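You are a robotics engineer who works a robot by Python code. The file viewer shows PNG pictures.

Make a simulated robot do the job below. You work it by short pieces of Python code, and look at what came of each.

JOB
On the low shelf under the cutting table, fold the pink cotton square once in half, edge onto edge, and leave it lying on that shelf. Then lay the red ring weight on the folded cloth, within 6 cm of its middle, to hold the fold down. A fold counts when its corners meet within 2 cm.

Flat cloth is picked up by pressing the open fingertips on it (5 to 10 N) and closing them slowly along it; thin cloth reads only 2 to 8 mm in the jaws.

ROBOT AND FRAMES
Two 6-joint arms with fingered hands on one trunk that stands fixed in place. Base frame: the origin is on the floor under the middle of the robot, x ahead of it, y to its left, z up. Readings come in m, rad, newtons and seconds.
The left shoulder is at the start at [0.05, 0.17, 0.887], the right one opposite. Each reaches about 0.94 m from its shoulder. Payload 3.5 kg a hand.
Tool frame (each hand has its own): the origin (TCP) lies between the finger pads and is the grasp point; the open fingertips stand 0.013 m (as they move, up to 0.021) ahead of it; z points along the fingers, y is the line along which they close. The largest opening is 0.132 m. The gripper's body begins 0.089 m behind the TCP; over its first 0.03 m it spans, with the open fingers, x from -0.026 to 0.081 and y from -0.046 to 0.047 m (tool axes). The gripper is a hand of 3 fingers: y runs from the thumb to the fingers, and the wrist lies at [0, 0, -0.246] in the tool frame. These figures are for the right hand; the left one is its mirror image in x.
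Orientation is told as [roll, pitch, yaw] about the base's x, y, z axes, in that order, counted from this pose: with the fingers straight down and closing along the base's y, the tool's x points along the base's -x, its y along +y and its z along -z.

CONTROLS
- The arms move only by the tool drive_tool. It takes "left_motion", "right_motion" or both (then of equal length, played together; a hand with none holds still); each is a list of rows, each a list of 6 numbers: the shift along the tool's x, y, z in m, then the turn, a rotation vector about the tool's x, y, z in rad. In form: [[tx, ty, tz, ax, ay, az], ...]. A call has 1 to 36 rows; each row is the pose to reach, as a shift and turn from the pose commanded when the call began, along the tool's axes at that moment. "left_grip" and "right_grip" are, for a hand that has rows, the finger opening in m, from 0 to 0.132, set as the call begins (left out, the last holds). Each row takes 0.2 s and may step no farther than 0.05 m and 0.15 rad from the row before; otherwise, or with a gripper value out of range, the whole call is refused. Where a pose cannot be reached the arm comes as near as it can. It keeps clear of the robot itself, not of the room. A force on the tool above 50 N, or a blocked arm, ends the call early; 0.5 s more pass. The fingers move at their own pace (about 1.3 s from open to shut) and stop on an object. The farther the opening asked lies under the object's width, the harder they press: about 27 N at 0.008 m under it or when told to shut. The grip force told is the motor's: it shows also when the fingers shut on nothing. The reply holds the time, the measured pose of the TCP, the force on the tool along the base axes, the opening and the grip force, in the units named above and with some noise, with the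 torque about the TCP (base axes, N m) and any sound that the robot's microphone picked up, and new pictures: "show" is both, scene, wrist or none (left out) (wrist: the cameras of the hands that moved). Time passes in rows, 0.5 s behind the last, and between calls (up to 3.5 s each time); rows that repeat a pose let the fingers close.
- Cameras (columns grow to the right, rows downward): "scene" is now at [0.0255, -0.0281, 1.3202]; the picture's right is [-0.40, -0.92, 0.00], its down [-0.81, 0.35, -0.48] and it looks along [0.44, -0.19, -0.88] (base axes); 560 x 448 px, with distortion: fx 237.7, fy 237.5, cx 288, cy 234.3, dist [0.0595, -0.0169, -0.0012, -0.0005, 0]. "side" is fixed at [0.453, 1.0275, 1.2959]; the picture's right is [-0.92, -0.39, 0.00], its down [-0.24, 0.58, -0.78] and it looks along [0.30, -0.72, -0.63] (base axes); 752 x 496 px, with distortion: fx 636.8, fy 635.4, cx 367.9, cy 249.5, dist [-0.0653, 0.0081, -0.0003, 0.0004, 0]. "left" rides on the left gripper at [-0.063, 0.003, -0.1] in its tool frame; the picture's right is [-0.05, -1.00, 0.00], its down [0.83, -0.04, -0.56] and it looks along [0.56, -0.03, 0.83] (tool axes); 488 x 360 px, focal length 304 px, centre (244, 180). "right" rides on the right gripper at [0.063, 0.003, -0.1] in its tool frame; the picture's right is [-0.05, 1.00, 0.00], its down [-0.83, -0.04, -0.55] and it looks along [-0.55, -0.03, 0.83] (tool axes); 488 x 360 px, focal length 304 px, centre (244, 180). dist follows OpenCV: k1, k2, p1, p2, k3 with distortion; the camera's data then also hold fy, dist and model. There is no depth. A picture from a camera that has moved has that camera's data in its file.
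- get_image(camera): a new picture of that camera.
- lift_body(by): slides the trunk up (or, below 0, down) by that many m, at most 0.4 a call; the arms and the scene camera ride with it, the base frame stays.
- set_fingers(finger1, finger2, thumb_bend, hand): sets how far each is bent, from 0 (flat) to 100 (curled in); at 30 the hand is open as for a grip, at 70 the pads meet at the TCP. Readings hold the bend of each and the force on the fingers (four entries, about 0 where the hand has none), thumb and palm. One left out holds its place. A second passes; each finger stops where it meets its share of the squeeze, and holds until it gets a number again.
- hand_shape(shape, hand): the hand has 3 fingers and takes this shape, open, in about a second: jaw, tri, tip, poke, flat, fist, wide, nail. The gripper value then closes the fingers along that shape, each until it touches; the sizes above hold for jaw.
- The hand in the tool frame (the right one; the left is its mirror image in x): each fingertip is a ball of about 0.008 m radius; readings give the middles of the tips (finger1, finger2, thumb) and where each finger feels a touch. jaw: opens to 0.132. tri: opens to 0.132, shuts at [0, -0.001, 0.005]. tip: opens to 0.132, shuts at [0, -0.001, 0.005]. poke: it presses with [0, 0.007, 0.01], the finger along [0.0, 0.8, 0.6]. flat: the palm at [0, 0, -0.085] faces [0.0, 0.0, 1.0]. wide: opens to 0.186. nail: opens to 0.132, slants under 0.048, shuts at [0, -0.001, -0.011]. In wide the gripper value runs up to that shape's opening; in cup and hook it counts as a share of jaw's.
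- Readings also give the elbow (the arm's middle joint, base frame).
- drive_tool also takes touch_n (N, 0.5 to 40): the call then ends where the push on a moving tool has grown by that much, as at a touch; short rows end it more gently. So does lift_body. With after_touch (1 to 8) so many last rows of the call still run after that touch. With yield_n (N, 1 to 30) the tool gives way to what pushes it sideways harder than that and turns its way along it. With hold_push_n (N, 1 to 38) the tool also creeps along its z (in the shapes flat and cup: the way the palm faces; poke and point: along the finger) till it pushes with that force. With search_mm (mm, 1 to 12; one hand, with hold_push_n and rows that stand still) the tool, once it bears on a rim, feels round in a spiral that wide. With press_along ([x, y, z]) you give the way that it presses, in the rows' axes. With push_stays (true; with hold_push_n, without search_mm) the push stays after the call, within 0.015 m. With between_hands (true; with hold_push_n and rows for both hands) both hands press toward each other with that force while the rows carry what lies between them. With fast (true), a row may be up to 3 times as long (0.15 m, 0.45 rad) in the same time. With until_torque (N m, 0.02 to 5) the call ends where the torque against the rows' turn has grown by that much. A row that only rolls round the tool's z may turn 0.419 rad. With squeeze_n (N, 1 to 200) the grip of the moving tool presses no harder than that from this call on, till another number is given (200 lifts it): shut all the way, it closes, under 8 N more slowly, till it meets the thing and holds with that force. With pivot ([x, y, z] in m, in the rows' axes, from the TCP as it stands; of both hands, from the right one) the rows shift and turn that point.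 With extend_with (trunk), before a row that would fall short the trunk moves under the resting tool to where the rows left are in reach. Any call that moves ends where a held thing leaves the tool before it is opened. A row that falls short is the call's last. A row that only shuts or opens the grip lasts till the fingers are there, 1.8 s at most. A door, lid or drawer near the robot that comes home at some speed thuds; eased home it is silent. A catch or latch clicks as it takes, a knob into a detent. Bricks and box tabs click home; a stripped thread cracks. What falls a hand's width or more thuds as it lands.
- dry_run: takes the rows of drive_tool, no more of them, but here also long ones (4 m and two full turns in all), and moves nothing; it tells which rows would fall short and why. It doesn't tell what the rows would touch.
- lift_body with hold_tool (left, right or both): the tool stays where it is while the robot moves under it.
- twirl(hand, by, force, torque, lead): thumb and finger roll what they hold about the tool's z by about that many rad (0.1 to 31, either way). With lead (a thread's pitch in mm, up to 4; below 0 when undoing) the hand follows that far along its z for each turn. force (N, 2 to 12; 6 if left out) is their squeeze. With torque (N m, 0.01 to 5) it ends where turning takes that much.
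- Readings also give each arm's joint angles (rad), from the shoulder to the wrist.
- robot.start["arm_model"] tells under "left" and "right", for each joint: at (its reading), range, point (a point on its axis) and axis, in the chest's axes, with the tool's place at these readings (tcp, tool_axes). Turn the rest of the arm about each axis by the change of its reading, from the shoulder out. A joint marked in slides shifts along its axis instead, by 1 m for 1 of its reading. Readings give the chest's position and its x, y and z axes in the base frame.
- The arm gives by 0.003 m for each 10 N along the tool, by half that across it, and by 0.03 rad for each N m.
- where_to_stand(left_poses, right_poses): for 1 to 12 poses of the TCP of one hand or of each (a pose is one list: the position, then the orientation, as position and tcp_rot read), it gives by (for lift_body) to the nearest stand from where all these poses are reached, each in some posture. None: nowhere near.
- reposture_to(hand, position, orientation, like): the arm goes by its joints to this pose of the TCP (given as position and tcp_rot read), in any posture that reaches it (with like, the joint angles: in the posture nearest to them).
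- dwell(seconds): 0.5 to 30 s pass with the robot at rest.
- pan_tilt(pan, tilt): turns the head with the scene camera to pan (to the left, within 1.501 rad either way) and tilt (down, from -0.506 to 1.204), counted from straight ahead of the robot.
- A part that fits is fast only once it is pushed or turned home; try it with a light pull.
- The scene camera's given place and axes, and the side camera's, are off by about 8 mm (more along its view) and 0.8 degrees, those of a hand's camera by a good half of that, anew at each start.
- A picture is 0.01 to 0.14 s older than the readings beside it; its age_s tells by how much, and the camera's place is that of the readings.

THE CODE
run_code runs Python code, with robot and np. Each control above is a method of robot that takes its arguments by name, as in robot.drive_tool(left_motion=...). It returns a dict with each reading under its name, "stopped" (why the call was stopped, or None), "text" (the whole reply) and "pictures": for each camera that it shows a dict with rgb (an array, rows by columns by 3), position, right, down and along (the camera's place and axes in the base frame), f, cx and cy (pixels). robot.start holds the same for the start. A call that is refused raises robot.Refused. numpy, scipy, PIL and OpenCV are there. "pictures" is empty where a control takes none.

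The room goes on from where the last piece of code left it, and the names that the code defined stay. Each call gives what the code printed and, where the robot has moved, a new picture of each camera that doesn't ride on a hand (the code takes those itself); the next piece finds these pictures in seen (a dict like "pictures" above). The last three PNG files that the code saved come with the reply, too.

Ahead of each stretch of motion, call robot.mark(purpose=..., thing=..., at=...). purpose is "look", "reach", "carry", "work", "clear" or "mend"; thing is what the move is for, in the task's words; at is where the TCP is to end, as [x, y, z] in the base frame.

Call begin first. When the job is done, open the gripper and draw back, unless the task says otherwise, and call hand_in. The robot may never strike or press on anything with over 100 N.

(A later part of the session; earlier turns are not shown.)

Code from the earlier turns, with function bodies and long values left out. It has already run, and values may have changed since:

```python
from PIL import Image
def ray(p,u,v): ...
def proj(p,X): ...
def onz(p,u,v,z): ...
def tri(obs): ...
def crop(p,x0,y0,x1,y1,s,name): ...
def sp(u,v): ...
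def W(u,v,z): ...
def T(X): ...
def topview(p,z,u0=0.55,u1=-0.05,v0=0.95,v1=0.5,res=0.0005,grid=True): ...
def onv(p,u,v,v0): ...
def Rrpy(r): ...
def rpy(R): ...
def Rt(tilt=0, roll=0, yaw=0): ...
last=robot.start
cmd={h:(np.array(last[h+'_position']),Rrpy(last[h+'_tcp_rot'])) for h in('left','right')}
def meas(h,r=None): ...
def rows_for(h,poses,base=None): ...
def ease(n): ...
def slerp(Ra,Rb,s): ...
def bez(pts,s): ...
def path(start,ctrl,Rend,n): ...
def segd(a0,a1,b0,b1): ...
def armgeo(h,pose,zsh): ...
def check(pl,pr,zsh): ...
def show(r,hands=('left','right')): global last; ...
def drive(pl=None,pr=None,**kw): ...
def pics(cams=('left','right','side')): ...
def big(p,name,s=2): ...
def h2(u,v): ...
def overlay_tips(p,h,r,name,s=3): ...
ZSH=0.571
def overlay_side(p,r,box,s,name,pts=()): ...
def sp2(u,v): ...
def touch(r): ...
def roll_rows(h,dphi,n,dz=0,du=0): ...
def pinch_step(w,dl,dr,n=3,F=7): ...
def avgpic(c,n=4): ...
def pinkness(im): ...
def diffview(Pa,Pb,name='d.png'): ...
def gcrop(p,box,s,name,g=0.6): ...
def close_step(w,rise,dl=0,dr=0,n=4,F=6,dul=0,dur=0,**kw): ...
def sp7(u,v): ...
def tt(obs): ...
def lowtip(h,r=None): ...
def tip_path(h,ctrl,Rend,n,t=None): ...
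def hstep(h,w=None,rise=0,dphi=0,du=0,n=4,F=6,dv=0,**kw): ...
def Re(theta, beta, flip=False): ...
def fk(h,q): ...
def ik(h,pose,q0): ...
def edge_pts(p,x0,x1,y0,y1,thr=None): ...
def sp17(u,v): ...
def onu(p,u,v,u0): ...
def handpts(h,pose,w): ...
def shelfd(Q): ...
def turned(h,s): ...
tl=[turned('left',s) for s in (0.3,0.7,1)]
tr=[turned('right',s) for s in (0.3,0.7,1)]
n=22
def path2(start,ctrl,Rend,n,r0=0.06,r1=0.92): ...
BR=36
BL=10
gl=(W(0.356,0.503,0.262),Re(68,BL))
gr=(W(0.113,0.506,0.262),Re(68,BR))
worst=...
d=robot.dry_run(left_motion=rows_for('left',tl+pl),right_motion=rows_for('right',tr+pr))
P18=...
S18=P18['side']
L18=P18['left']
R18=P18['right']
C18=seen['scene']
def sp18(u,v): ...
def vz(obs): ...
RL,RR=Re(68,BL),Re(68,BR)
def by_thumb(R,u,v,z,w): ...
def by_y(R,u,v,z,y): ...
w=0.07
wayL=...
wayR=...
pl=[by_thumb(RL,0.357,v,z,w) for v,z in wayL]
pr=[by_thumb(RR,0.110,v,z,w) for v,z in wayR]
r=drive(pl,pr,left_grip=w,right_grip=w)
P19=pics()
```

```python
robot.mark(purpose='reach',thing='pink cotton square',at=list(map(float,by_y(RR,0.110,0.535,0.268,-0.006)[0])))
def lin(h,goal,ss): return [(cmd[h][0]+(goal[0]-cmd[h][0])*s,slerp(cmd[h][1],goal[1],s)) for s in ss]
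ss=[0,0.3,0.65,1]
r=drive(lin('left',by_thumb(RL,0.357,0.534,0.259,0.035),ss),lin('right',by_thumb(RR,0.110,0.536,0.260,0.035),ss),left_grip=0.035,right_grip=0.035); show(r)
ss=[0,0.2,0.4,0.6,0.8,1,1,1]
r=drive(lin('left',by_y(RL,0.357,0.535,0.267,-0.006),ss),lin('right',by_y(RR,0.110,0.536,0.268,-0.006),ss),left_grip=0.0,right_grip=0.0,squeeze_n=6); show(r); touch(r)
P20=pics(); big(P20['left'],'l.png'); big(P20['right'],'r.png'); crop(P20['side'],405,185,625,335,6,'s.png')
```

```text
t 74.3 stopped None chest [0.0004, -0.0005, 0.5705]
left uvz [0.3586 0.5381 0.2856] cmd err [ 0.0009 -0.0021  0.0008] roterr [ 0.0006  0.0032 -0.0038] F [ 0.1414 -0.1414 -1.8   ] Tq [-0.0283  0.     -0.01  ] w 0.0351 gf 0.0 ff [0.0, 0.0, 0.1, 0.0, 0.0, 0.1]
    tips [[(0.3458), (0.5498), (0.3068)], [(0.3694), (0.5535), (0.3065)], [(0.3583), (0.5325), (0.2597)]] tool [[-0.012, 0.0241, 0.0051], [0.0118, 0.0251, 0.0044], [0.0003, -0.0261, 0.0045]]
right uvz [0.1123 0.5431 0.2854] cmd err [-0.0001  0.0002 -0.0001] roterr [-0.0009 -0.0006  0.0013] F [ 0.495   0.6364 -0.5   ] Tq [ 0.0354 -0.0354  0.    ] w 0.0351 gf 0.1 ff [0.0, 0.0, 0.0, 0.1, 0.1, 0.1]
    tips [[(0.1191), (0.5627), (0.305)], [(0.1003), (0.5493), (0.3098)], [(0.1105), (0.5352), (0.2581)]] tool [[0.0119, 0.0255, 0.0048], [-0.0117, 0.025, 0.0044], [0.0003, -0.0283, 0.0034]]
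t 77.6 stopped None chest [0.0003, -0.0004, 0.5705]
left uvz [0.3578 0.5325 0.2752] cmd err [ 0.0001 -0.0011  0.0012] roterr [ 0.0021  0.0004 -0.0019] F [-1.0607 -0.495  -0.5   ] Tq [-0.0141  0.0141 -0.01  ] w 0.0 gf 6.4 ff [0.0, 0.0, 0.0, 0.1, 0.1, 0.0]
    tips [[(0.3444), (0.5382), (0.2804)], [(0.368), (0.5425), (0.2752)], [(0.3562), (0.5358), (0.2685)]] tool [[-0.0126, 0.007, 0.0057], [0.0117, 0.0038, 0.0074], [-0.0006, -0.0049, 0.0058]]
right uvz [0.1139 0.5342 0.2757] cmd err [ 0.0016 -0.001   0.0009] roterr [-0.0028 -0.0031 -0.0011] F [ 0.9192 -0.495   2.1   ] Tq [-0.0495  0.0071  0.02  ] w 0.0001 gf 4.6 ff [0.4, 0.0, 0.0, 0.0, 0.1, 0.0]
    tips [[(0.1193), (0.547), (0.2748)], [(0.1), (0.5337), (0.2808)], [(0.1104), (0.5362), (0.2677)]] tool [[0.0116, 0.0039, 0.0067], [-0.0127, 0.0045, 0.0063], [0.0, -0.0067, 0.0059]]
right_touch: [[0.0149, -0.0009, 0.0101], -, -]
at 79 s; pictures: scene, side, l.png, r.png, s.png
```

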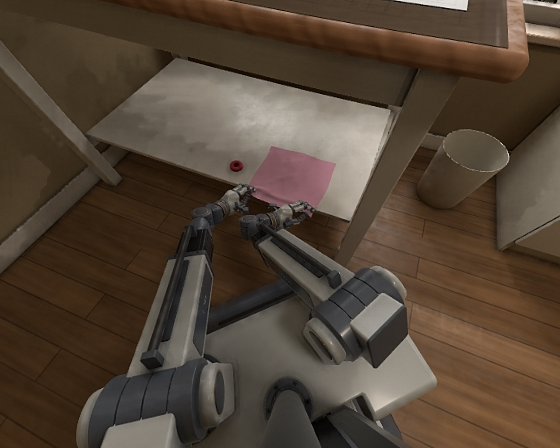

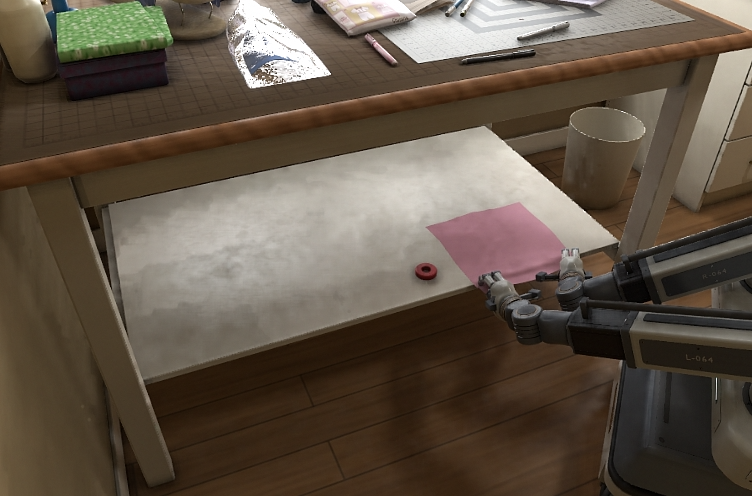

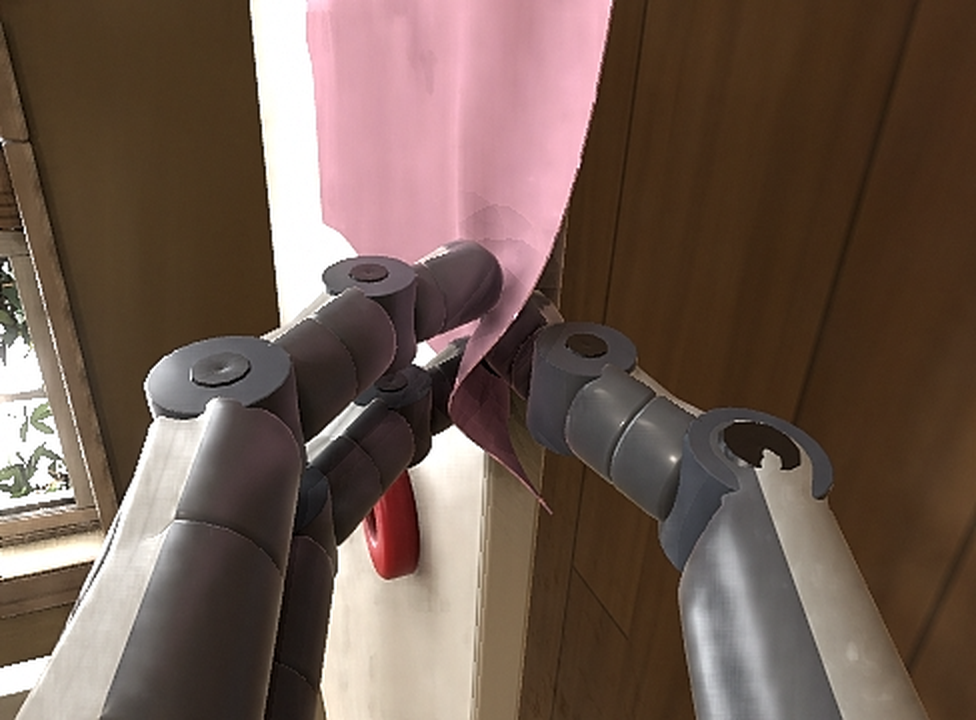

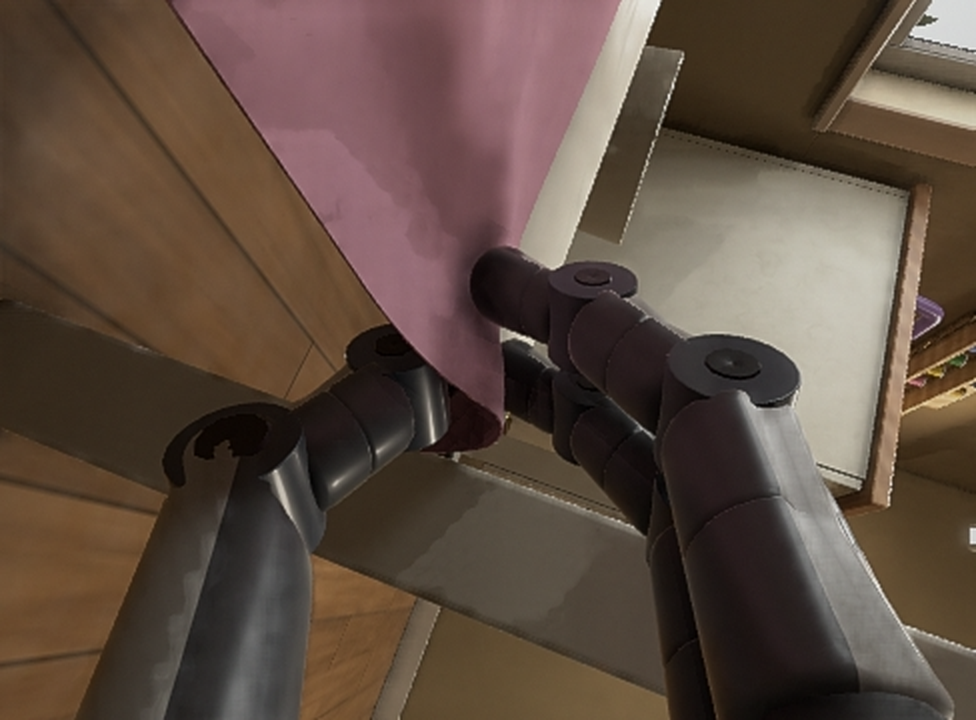

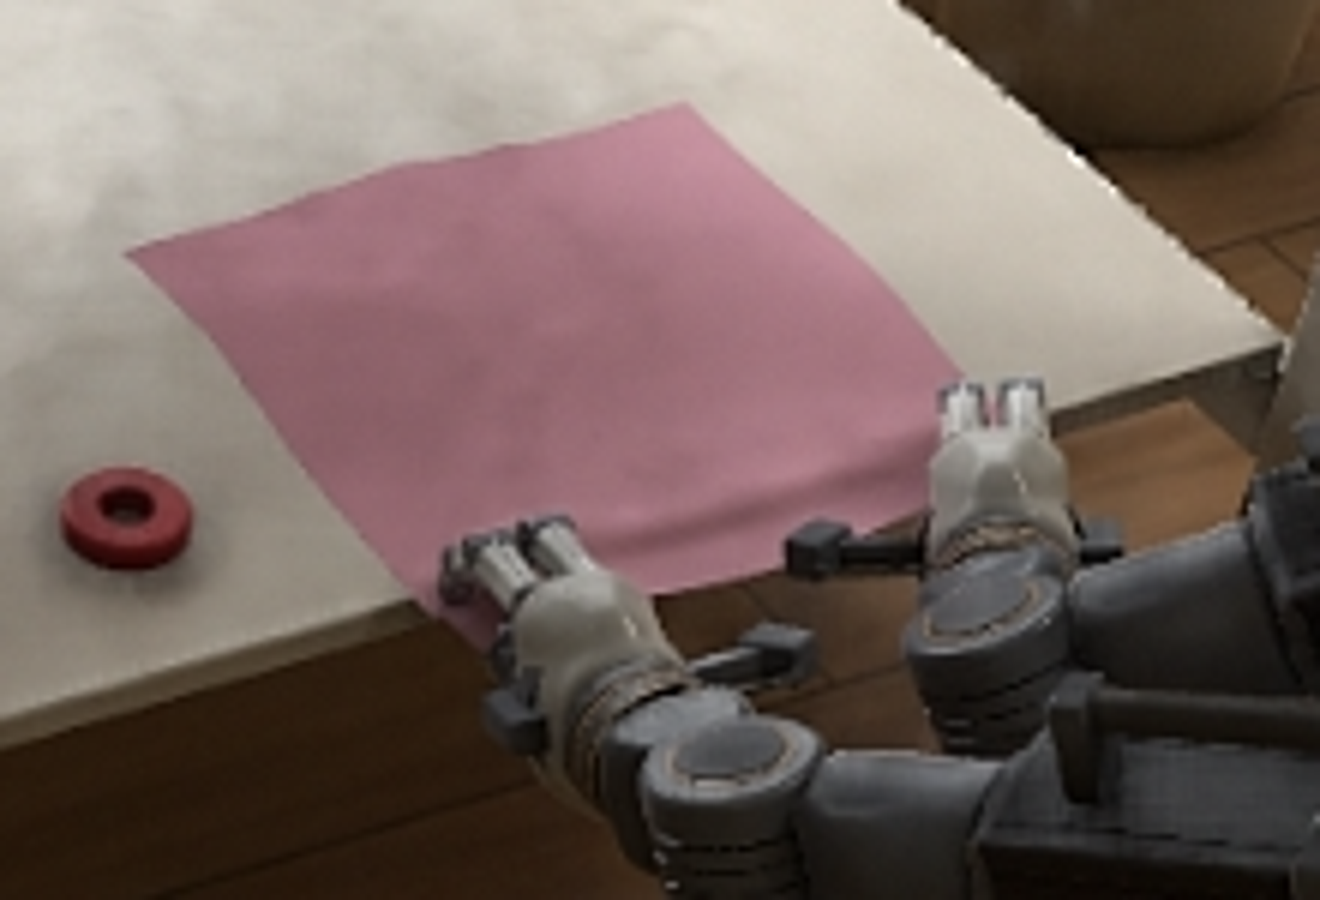

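```python
PIN=np.array([0,0,0.006])
def at_pin(R,u,v,z): return (W(u,v,z)-R@PIN,R)
uL=T(cmd['left'][0]+RL@PIN)[0]; uR=T(cmd['right'][0]+RR@PIN)[0]
p0L=T(cmd['left'][0]+RL@PIN); p0R=T(cmd['right'][0]+RR@PIN); print(p0L,p0R)
n=11; pl=[];pr=[]
for s in ease(n):
    a=bez([p0L,[uL,0.535,0.30],[uL,0.522,0.34],[uL,0.527,0.368]],s); b=bez([p0R,[uR,0.537,0.30],[uR,0.522,0.34],[uR,0.525,0.368]],s)
    pl.append(at_pin(Re(68+(25-68)*s,BL),*a)); pr.append(at_pin(Re(68+(18-68)*s,BR+1.5*np.sin(np.pi*s)),*b))
for a,b in zip(pl,pr): print(check(a,b,ZSH))
d=robot.dry_run(left_motion=rows_for('left',pl),right_motion=rows_for('right',pr)); print(d['text'].split('\n')[0])
if 'every row' in d['text']:
    robot.mark(purpose='work',thing='pink cotton square',at=list(map(float,pr[-1][0])))
    r=drive(pl,pr); show(r); touch(r)
    P21=pics(); big(P21['left'],'l.png'); big(P21['right'],'r.png'); crop(P21['side'],405,165,625,315,6,'s.png')
```

```text
[0.3567 0.5391 0.2718] [0.1088 0.5397 0.273 ]
left L=0.504 apron=0.314 leg=0.464 | right L=0.448 apron=0.273 leg=0.258 | arms 0.132
left L=0.501 apron=0.301 leg=0.462 | right L=0.443 apron=0.263 leg=0.256 | arms 0.131
left L=0.499 apron=0.286 leg=0.459 | right L=0.439 apron=0.247 leg=0.253 | arms 0.130
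left L=0.499 apron=0.270 leg=0.456 | right L=0.435 apron=0.228 leg=0.249 | arms 0.129
left L=0.502 apron=0.253 leg=0.452 | right L=0.434 apron=0.208 leg=0.245 | arms 0.128
left L=0.509 apron=0.228 leg=0.447 | right L=0.434 apron=0.188 leg=0.240 | arms 0.128
left L=0.518 apron=0.200 leg=0.442 | right L=0.437 apron=0.170 leg=0.234 | arms 0.129
left L=0.530 apron=0.174 leg=0.436 | right L=0.442 apron=0.152 leg=0.228 | arms 0.131
left L=0.542 apron=0.151 leg=0.431 | right L=0.447 apron=0.137 leg=0.222 | arms 0.133
left L=0.554 apron=0.132 leg=0.427 | right L=0.454 apron=0.123 leg=0.216 | arms 0.134
left L=0.563 apron=0.119 leg=0.424 | right L=0.459 apron=0.113 leg=0.212 | arms 0.135
every row is in reach
t 85.7 stopped None chest [0.0004, -0.0005, 0.5705]
left uvz [0.3596 0.525  0.3756] cmd err [0.0019 0.0005 0.0022] roterr [ 0.0013 -0.0009  0.0014] F [ 0.2121 -1.0607  0.4   ] Tq [ 0.     -0.0141 -0.01  ] w 0.0 gf 6.5 ff [0.0, 0.0, 0.0, 0.0, 0.1, 0.0]
    tips [[(0.3462), (0.5328), (0.3755)], [(0.3699), (0.5323), (0.3687)], [(0.3593), (0.5225), (0.3694)]] tool [[-0.0126, 0.007, 0.0057], [0.0117, 0.0038, 0.0074], [0.0005, -0.0048, 0.0046]]
right uvz [0.1129 0.523  0.3723] cmd err [ 0.0006 -0.0005 -0.0003] roterr [ 0.0005 -0.0027 -0.0009] F [ 0.7071  0.4243 -0.2   ] Tq [-0.0212  0.0212  0.01  ] w 0.0001 gf 2.9 ff [0.0, 0.1, 0.0, 0.0, 0.1, 0.0]
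    tips [[(0.1187), (0.529), (0.362)], [(0.1001), (0.5283), (0.3768)], [(0.1097), (0.5182), (0.3668)]] tool [[0.0116, 0.0025, 0.006], [-0.0119, 0.0064, 0.0054], [-0.0004, -0.0063, 0.0049]]
at 87 s; pictures: scene, side, l.png, r.png, s.png
```

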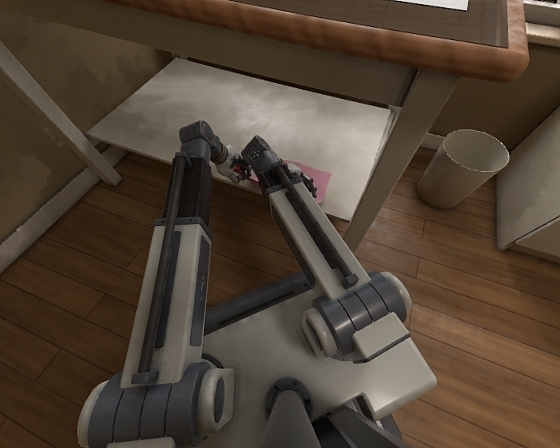

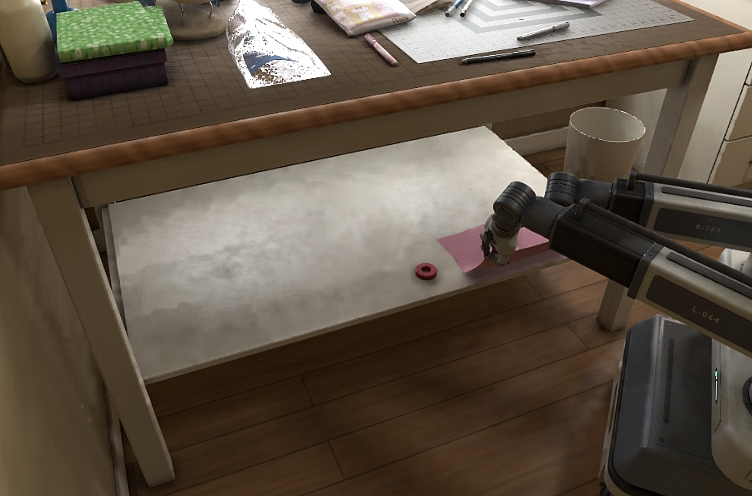

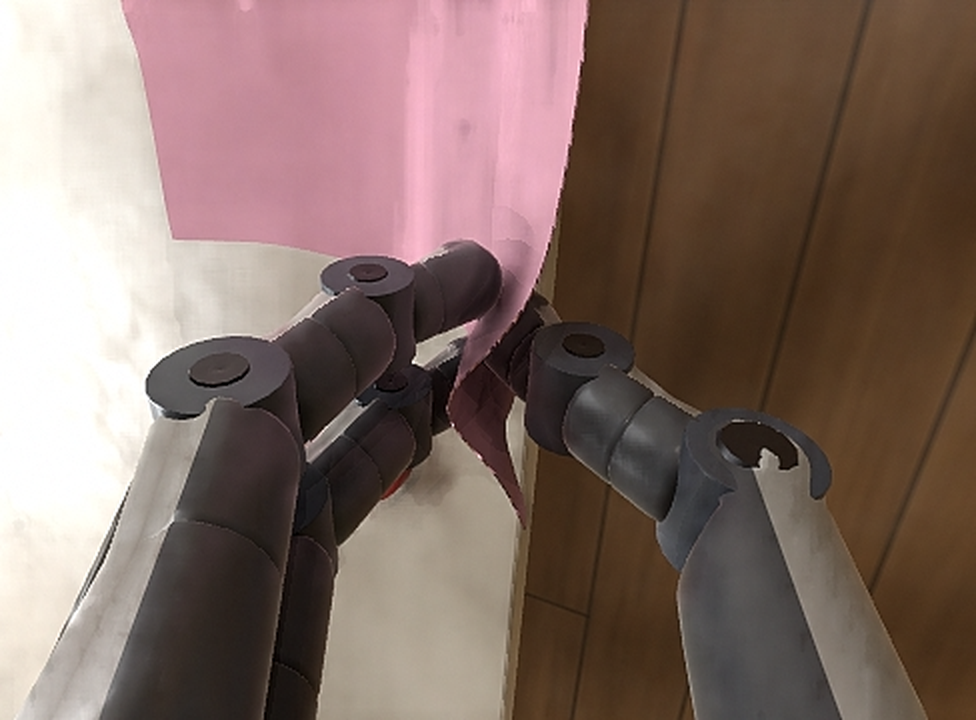

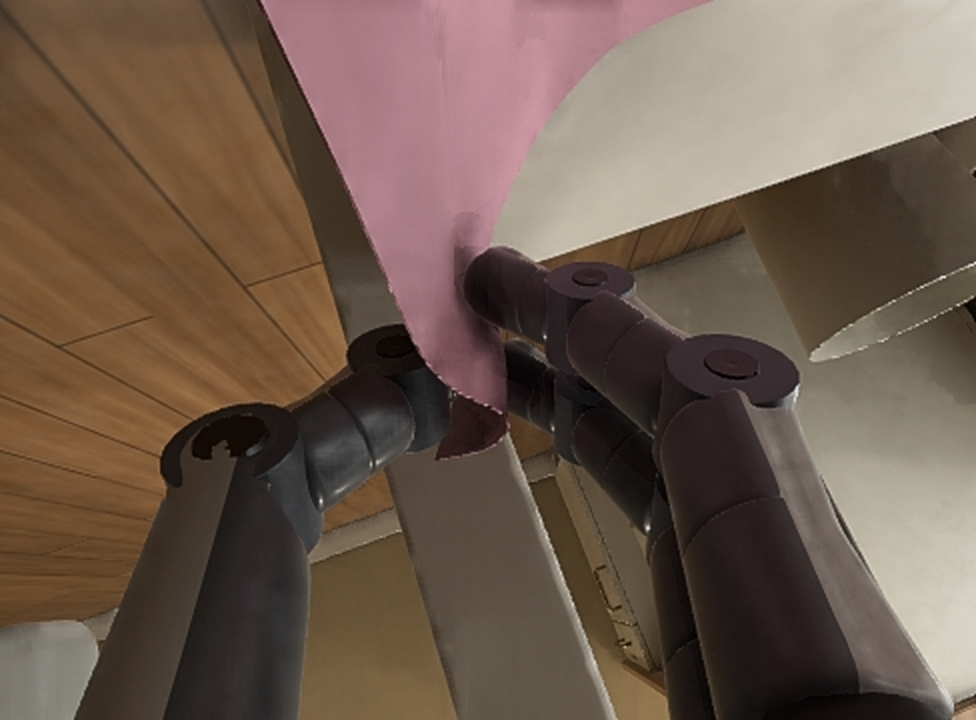

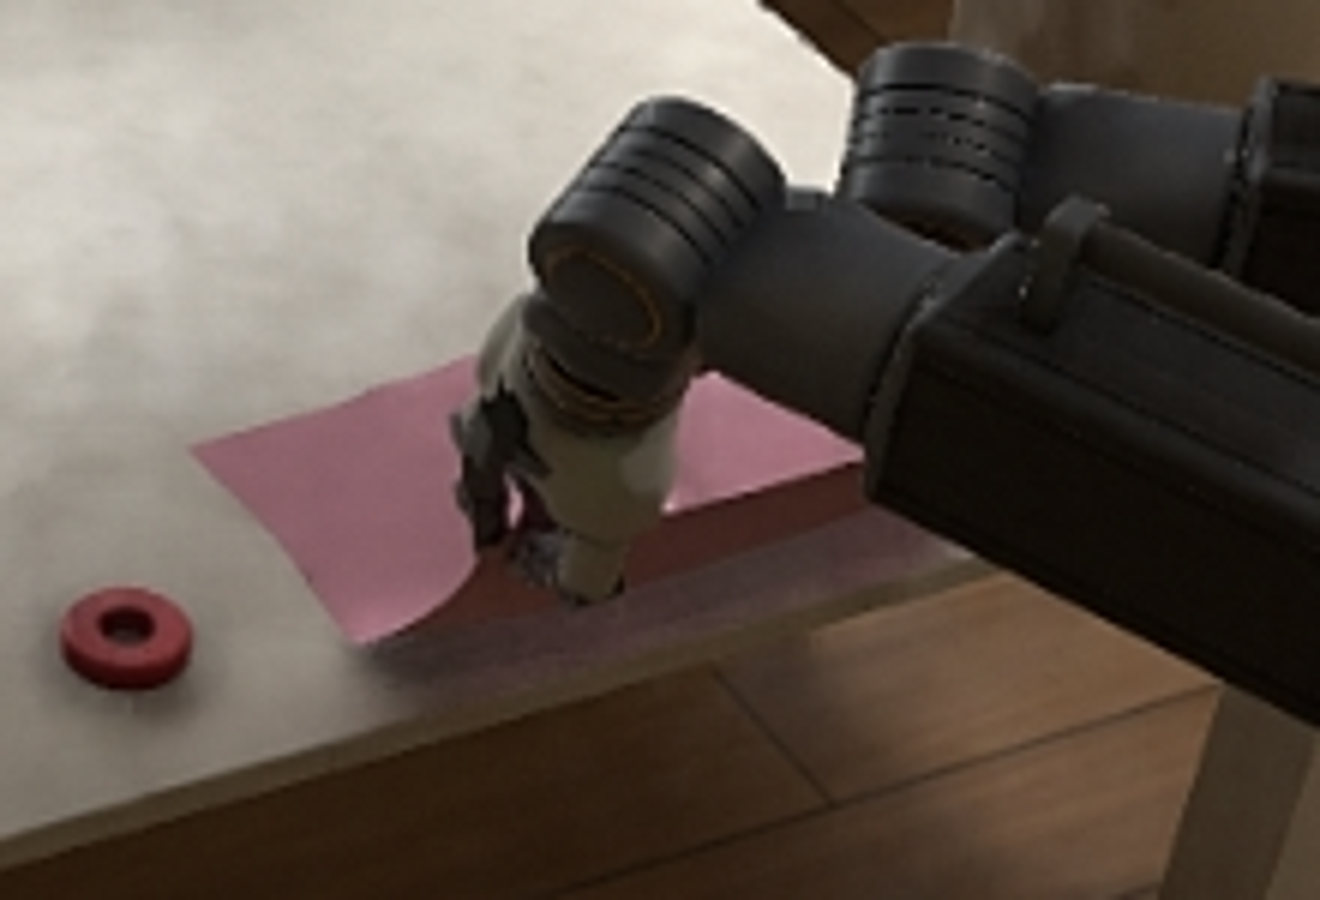

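```python
S21=P21['side']; L21=P21['left']; C21=seen['scene']
def sp21(u,v): return (405+(u+0.5)/6-0.5,165+(v+0.5)/6-0.5)
print('FL',tt([(S21,*sp21(188,447)),(L21,*h2(173,239))]),T(onz(S21,*sp21(188,447),0.268)),T(onz(L21,*h2(173,239),0.268)))
print('far edge',[T(onz(S21,*sp21(*q),0.268))[:2] for q in ((330,405),(470,357))],[T(onz(L21,*h2(*q),0.268))[:2] for q in ((150,100),(122,2))])
def sc10(u,v): return (225+(u+0.5)/10-0.5,140+(v+0.5)/10-0.5)
print('scene calib: FL',T(onz(C18,*sc10(472,50),0.268)),'side',T(onz(S18,*sp18(119,246),0.268)),'FR',T(onz(C18,*sc10(1110,224),0.268)),'side',T(onz(S18,*sp18(672,96),0.268)))
gcrop(C21,(225,140,355,240),10,'sc.png',0.7)
Image.fromarray(topview(C21,0.268,v0=0.9,v1=0.45)).save('tc.png')
```

```text
FL (array([0.3862, 0.7343, 0.2752]), array([0.0021, 0.0021])) [0.3803 0.7456 0.268 ] [0.3884 0.7401 0.268 ]
far edge [array([0.308 , 0.7487]), array([0.2319, 0.7563])] [array([0.3257, 0.7408]), array([0.2875, 0.7485])]
scene calib: FL [0.3812 0.8055 0.268 ] side [0.3819 0.8104 0.268 ] FR [0.0904 0.8092 0.268 ] side [0.0849 0.818  0.268 ]
at 87 s; pictures: sc.png, tc.png
```

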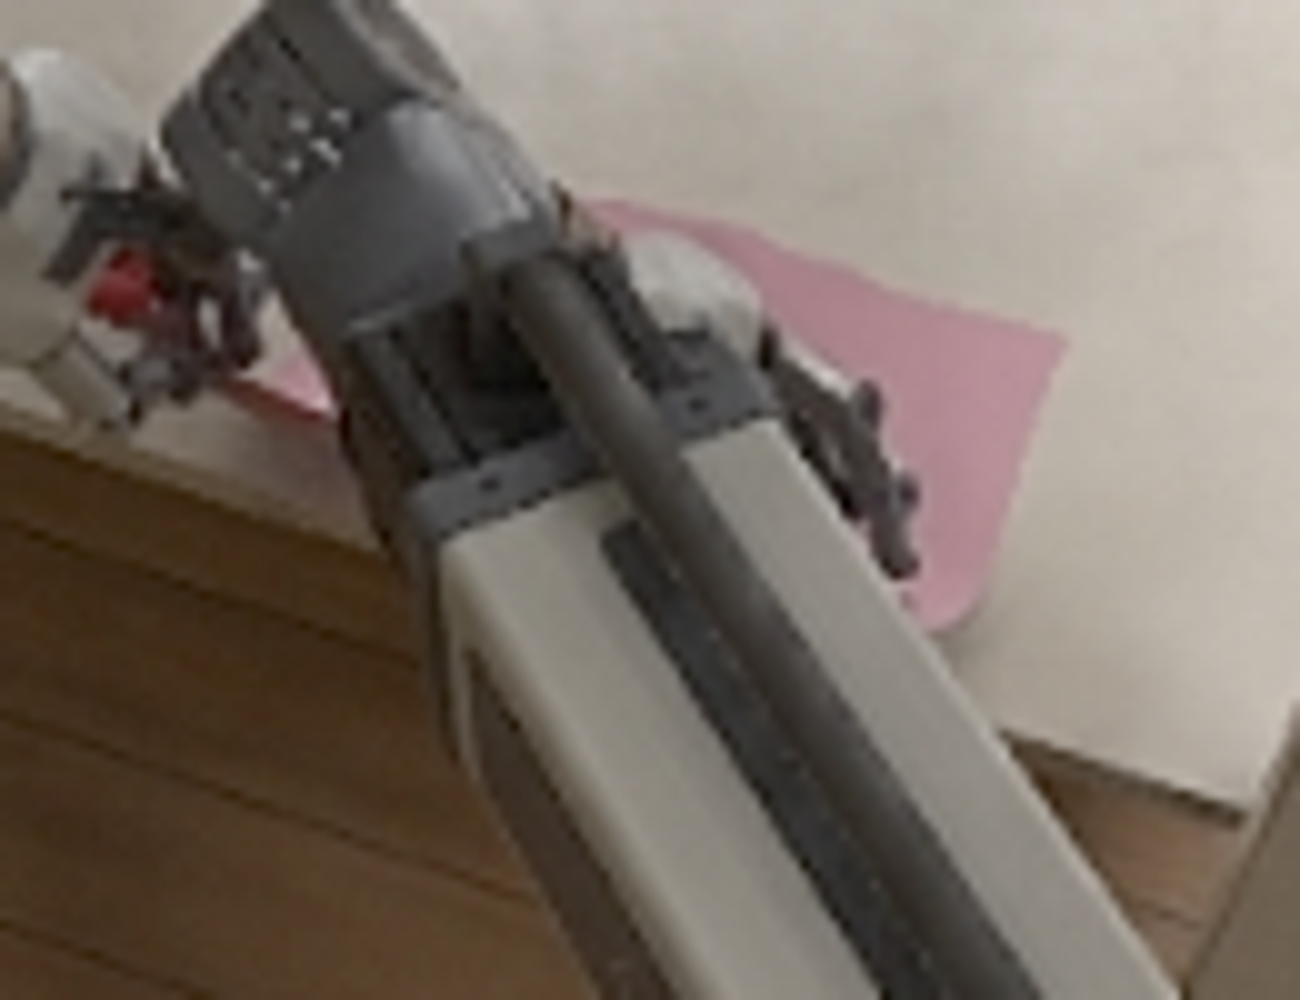

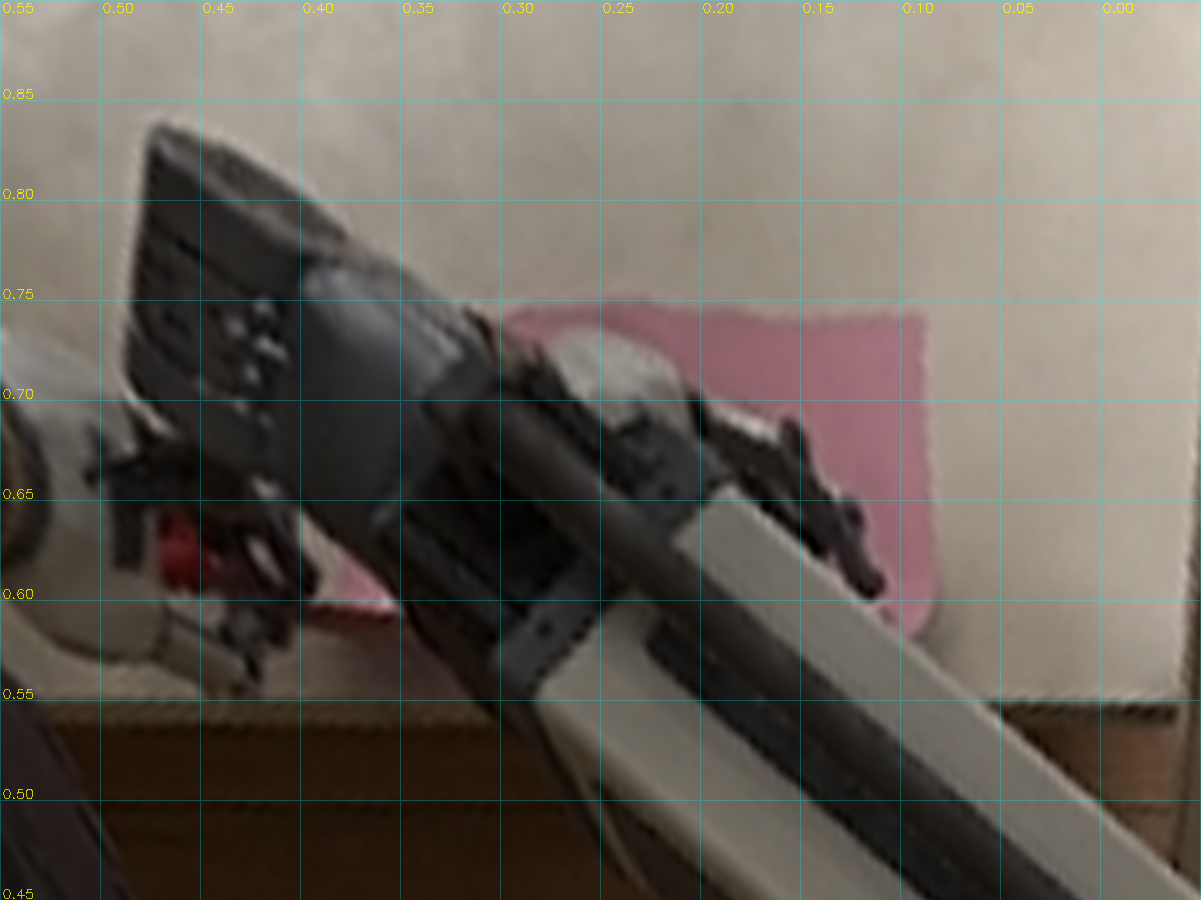

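```python
pL=T(cmd['left'][0]+cmd['left'][1]@PIN); pR=T(cmd['right'][0]+cmd['right'][1]@PIN)
n=14; pl=[];pr=[]
for s in ease(n):
    a=bez([pL,[uL,0.59,0.385],[uL-0.001,0.665,0.375],[uL-0.002,0.690,0.313]],s); b=bez([pR,[uR,0.595,0.385],[uR+0.001,0.678,0.378],[uR+0.002,0.704,0.313]],s)
    thL=25-12*np.sin(np.pi*min(1,s*1.15))*(1-s)+4*s**2
    pl.append(at_pin(Re(thL,BL-7*s),*a)); pr.append(at_pin(Re(18-20*s,BR-3*s),*b))
for a,b in zip(pl,pr): print(check(a,b,ZSH))
d=robot.dry_run(left_motion=rows_for('left',pl),right_motion=rows_for('right',pr)); print(d['text'].split('\n')[0])
if 'every row' in d['text']:
    robot.mark(purpose='work',thing='pink cotton square',at=list(map(float,pr[-1][0])))
    r=drive(pl,pr); show(r); touch(r)
    P22=pics(); big(P22['left'],'l.png'); big(P22['right'],'r.png'); crop(P22['side'],405,165,625,315,6,'s.png')
```

```text
left L=0.577 apron=0.109 leg=0.418 | right L=0.467 apron=0.104 leg=0.207 | arms 0.135
left L=0.593 apron=0.096 leg=0.411 | right L=0.477 apron=0.092 leg=0.201 | arms 0.134
left L=0.611 apron=0.087 leg=0.404 | right L=0.490 apron=0.079 leg=0.194 | arms 0.133
left L=0.629 apron=0.083 leg=0.397 | right L=0.506 apron=0.067 leg=0.185 | arms 0.132
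left L=0.644 apron=0.077 leg=0.391 | right L=0.523 apron=0.059 leg=0.177 | arms 0.132
left L=0.655 apron=0.065 leg=0.385 | right L=0.541 apron=0.058 leg=0.169 | arms 0.133
left L=0.663 apron=0.059 leg=0.381 | right L=0.559 apron=0.059 leg=0.161 | arms 0.136
left L=0.668 apron=0.058 leg=0.377 | right L=0.578 apron=0.062 leg=0.154 | arms 0.141
left L=0.672 apron=0.061 leg=0.374 | right L=0.595 apron=0.066 leg=0.147 | arms 0.147
left L=0.675 apron=0.067 leg=0.371 | right L=0.610 apron=0.071 leg=0.142 | arms 0.153
left L=0.678 apron=0.074 leg=0.369 | right L=0.624 apron=0.077 leg=0.138 | arms 0.158
left L=0.682 apron=0.082 leg=0.366 | right L=0.635 apron=0.082 leg=0.134 | arms 0.161
left L=0.686 apron=0.090 leg=0.364 | right L=0.643 apron=0.087 leg=0.132 | arms 0.164
left L=0.688 apron=0.097 leg=0.363 | right L=0.650 apron=0.091 leg=0.130 | arms 0.165
every row is in reach
t 95.0 stopped None chest [0.0006, -0.0008, 0.5705]
left uvz [0.3577 0.6881 0.319 ] cmd err [0.0028 0.001  0.0008] roterr [ 0.0048 -0.0031 -0.0066] F [0.6364 0.0707 0.    ] Tq [0.0283 0.0141 0.02  ] w 0.0 gf 5.8 ff [0.0, 0.0, 0.0, 0.0, 0.0, 0.1]
    tips [[(0.3448), (0.6966), (0.318)], [(0.369), (0.6953), (0.3138)], [(0.358), (0.6861), (0.3126)]] tool [[-0.0126, 0.007, 0.0057], [0.0117, 0.0038, 0.0074], [0.0005, -0.0048, 0.0046]]
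right uvz [0.1153 0.7036 0.3163] cmd err [ 0.0012 -0.0006 -0.0017] roterr [-0.003   0.0026 -0.0085] F [ 0.1414 -0.9899  0.7   ] Tq [ 0.0283 -0.0141  0.    ] w 0.0001 gf 3.2 ff [0.1, 0.0, 0.0, 0.1, 0.0, 0.0]
    tips [[(0.1217), (0.7058), (0.3049)], [(0.1023), (0.7099), (0.318)], [(0.1123), (0.6971), (0.3126)]] tool [[0.0116, 0.0025, 0.006], [-0.0119, 0.0064, 0.0054], [-0.0004, -0.0063, 0.0049]]
at 96 s; pictures: scene, side, l.png, r.png, s.png
```

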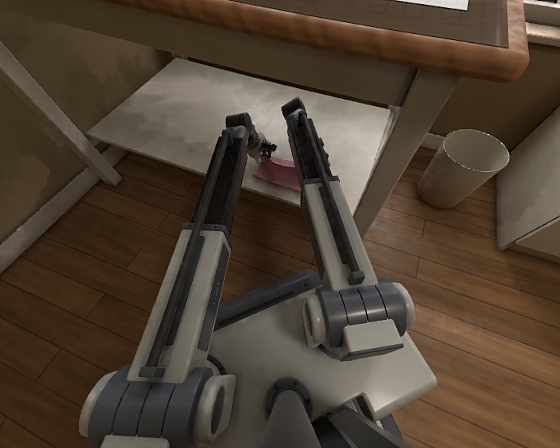

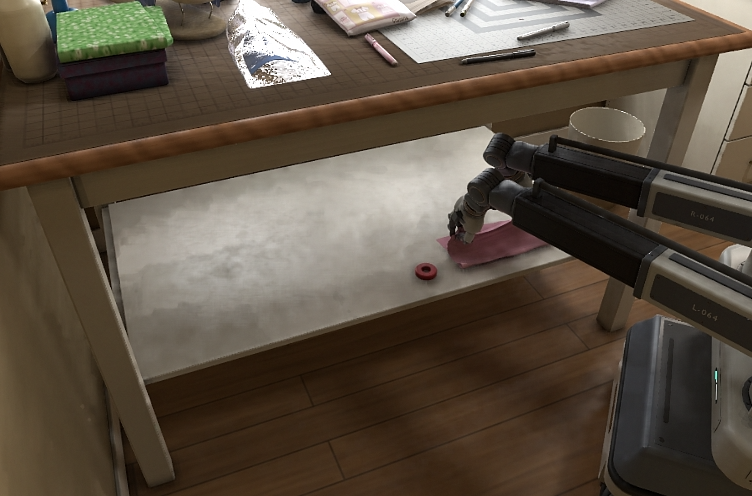

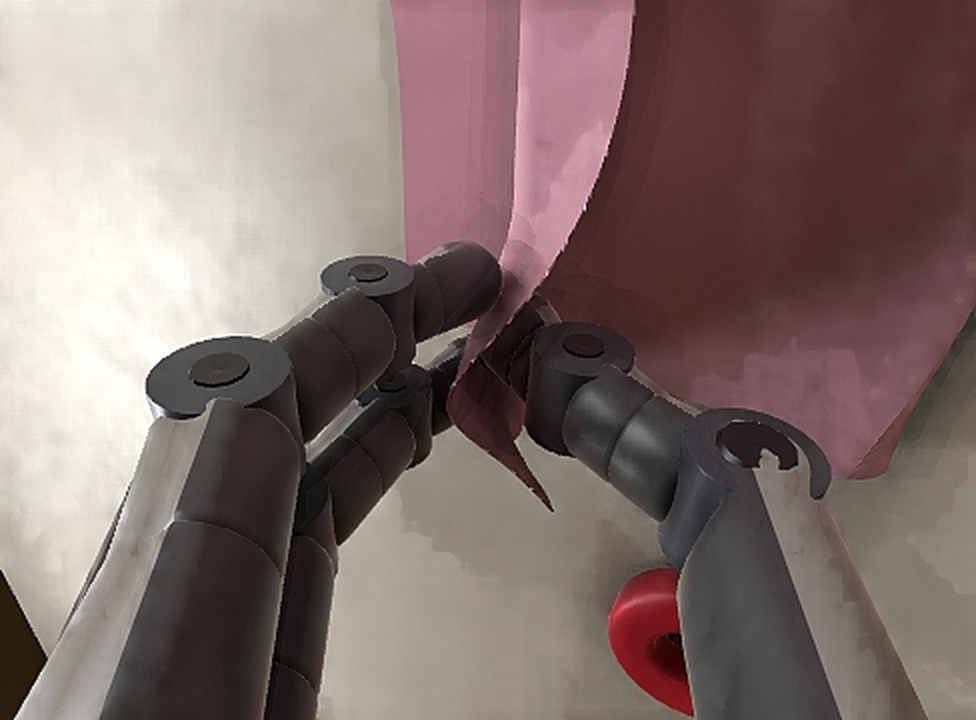

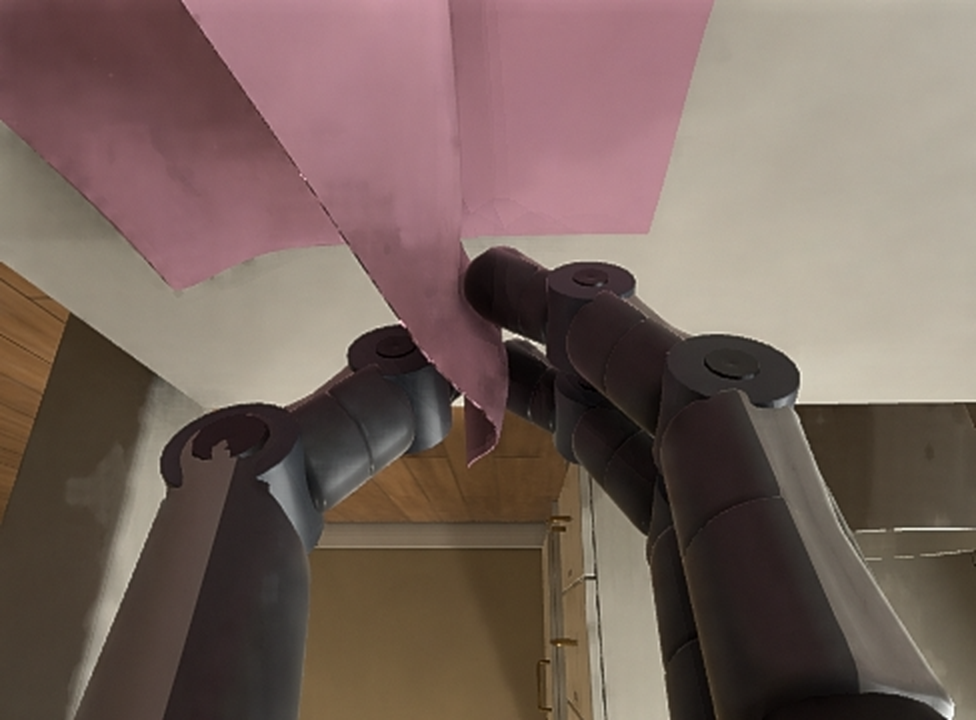

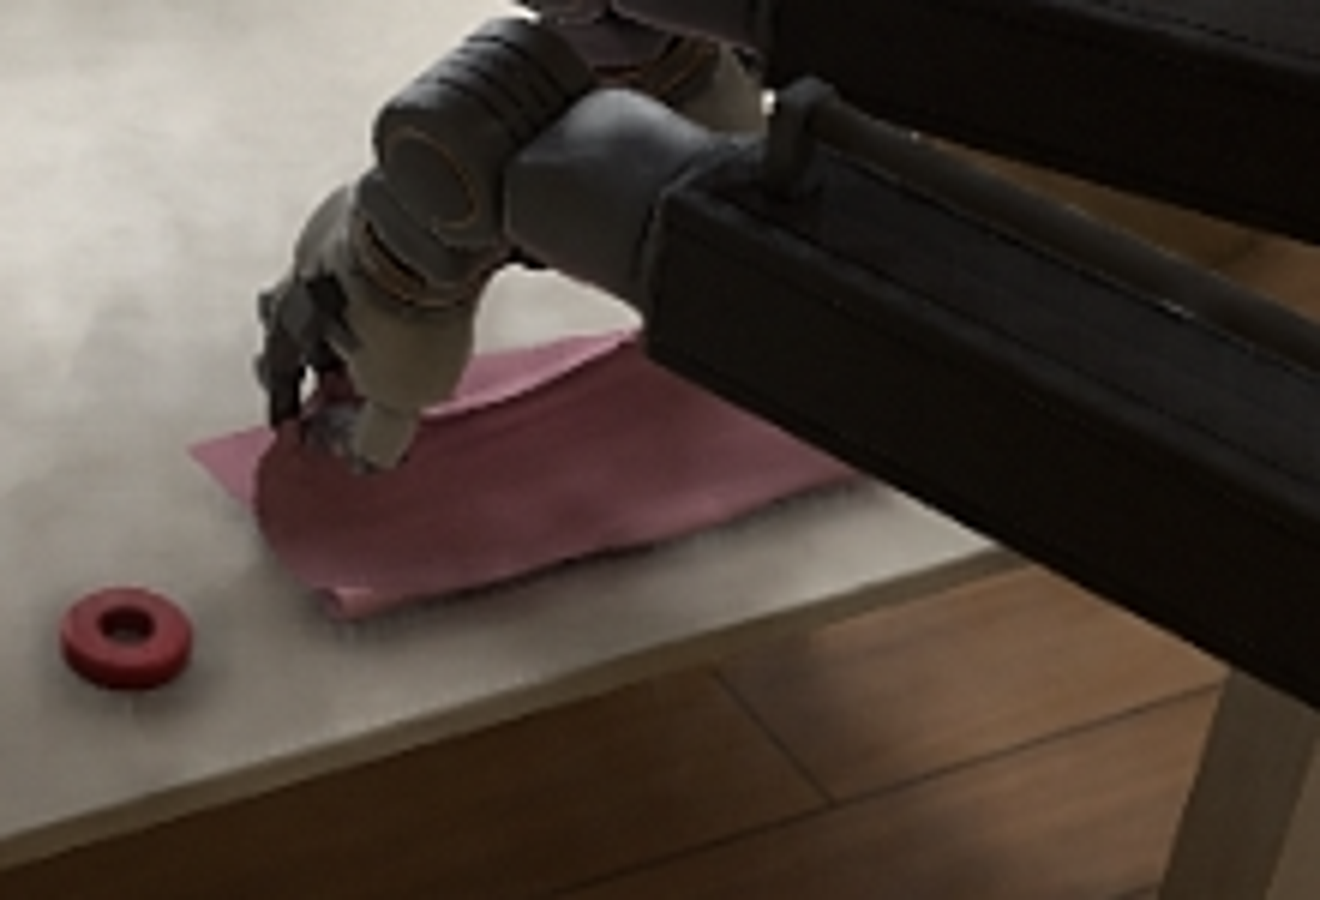

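```python
S22=avgpic('side'); L22=P22['left']; R22=P22['right']; C22=avgpic('scene')
print('FR',T(onz(R22,*h2(649,233),0.268)),'far edge',T(onz(R22,*h2(714,2),0.268)),T(onz(L22,*h2(391,2),0.268)),T(onz(L22,*h2(407,255),0.268)))
for z in (0.270,0.274,0.278):
    print(z,'crease R',T(onz(R22,*h2(178,291),z))[:2],T(onz(R22,*h2(75,185),z))[:2],T(onz(R22,*h2(2,120),z))[:2],'| crease L',T(onz(L22,*h2(888,470),z))[:2],T(onz(L22,*h2(925,390),z))[:2],T(onz(L22,*h2(974,315),z))[:2])
    print('     side',[T(onz(S22,*sp21(*q),z))[:2] for q in ((350,616),(480,583),(620,545),(740,512),(850,475))])
print('crease L end',tt([(L22,*h2(880,476)),(S22,*sp21(347,612))]))
gcrop(S22,(425,205,560,285),10,'s.png',0.7); gcrop(C22,(225,130,355,230),10,'sc.png',0.7)
gcrop(avgpic('left'),(340,100,488,280),6,'l.png',0.7)
```

```text
FR [0.0799 0.7455 0.268 ] far edge [0.1488 0.7437 0.268 ] [0.301  0.7454 0.268 ] [0.3673 0.742  0.268 ]
0.27 crease R [0.0573 0.5989] [0.1092 0.6007] [0.1303 0.5993] | crease L [0.389  0.6056] [0.3669 0.606 ] [0.3485 0.6042]
     side [array([0.3716, 0.6159]), array([0.3107, 0.6139]), array([0.2427, 0.6131]), array([0.1828, 0.6125]), array([0.1238, 0.616 ])]
0.274 crease R [0.0641 0.6034] [0.1139 0.6051] [0.1341 0.6038] | crease L [0.3865 0.6065] [0.365 0.607] [0.3471 0.6052]
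     side [array([0.3742, 0.6119]), array([0.3136, 0.6099]), array([0.2459, 0.6091]), array([0.1861, 0.6086]), array([0.1274, 0.612 ])]
0.278 crease R [0.0709 0.6079] [0.1186 0.6095] [0.1379 0.6083] | crease L [0.384  0.6075] [0.3631 0.6079] [0.3458 0.6062]
     side [array([0.3769, 0.6079]), array([0.3165, 0.6059]), array([0.249 , 0.6051]), array([0.1895, 0.6046]), array([0.1309, 0.608 ])]
crease L end (array([0.3811, 0.608 , 0.2829]), array([0.0023, 0.0023]))
at 105 s; pictures: s.png, sc.png, l.png
```

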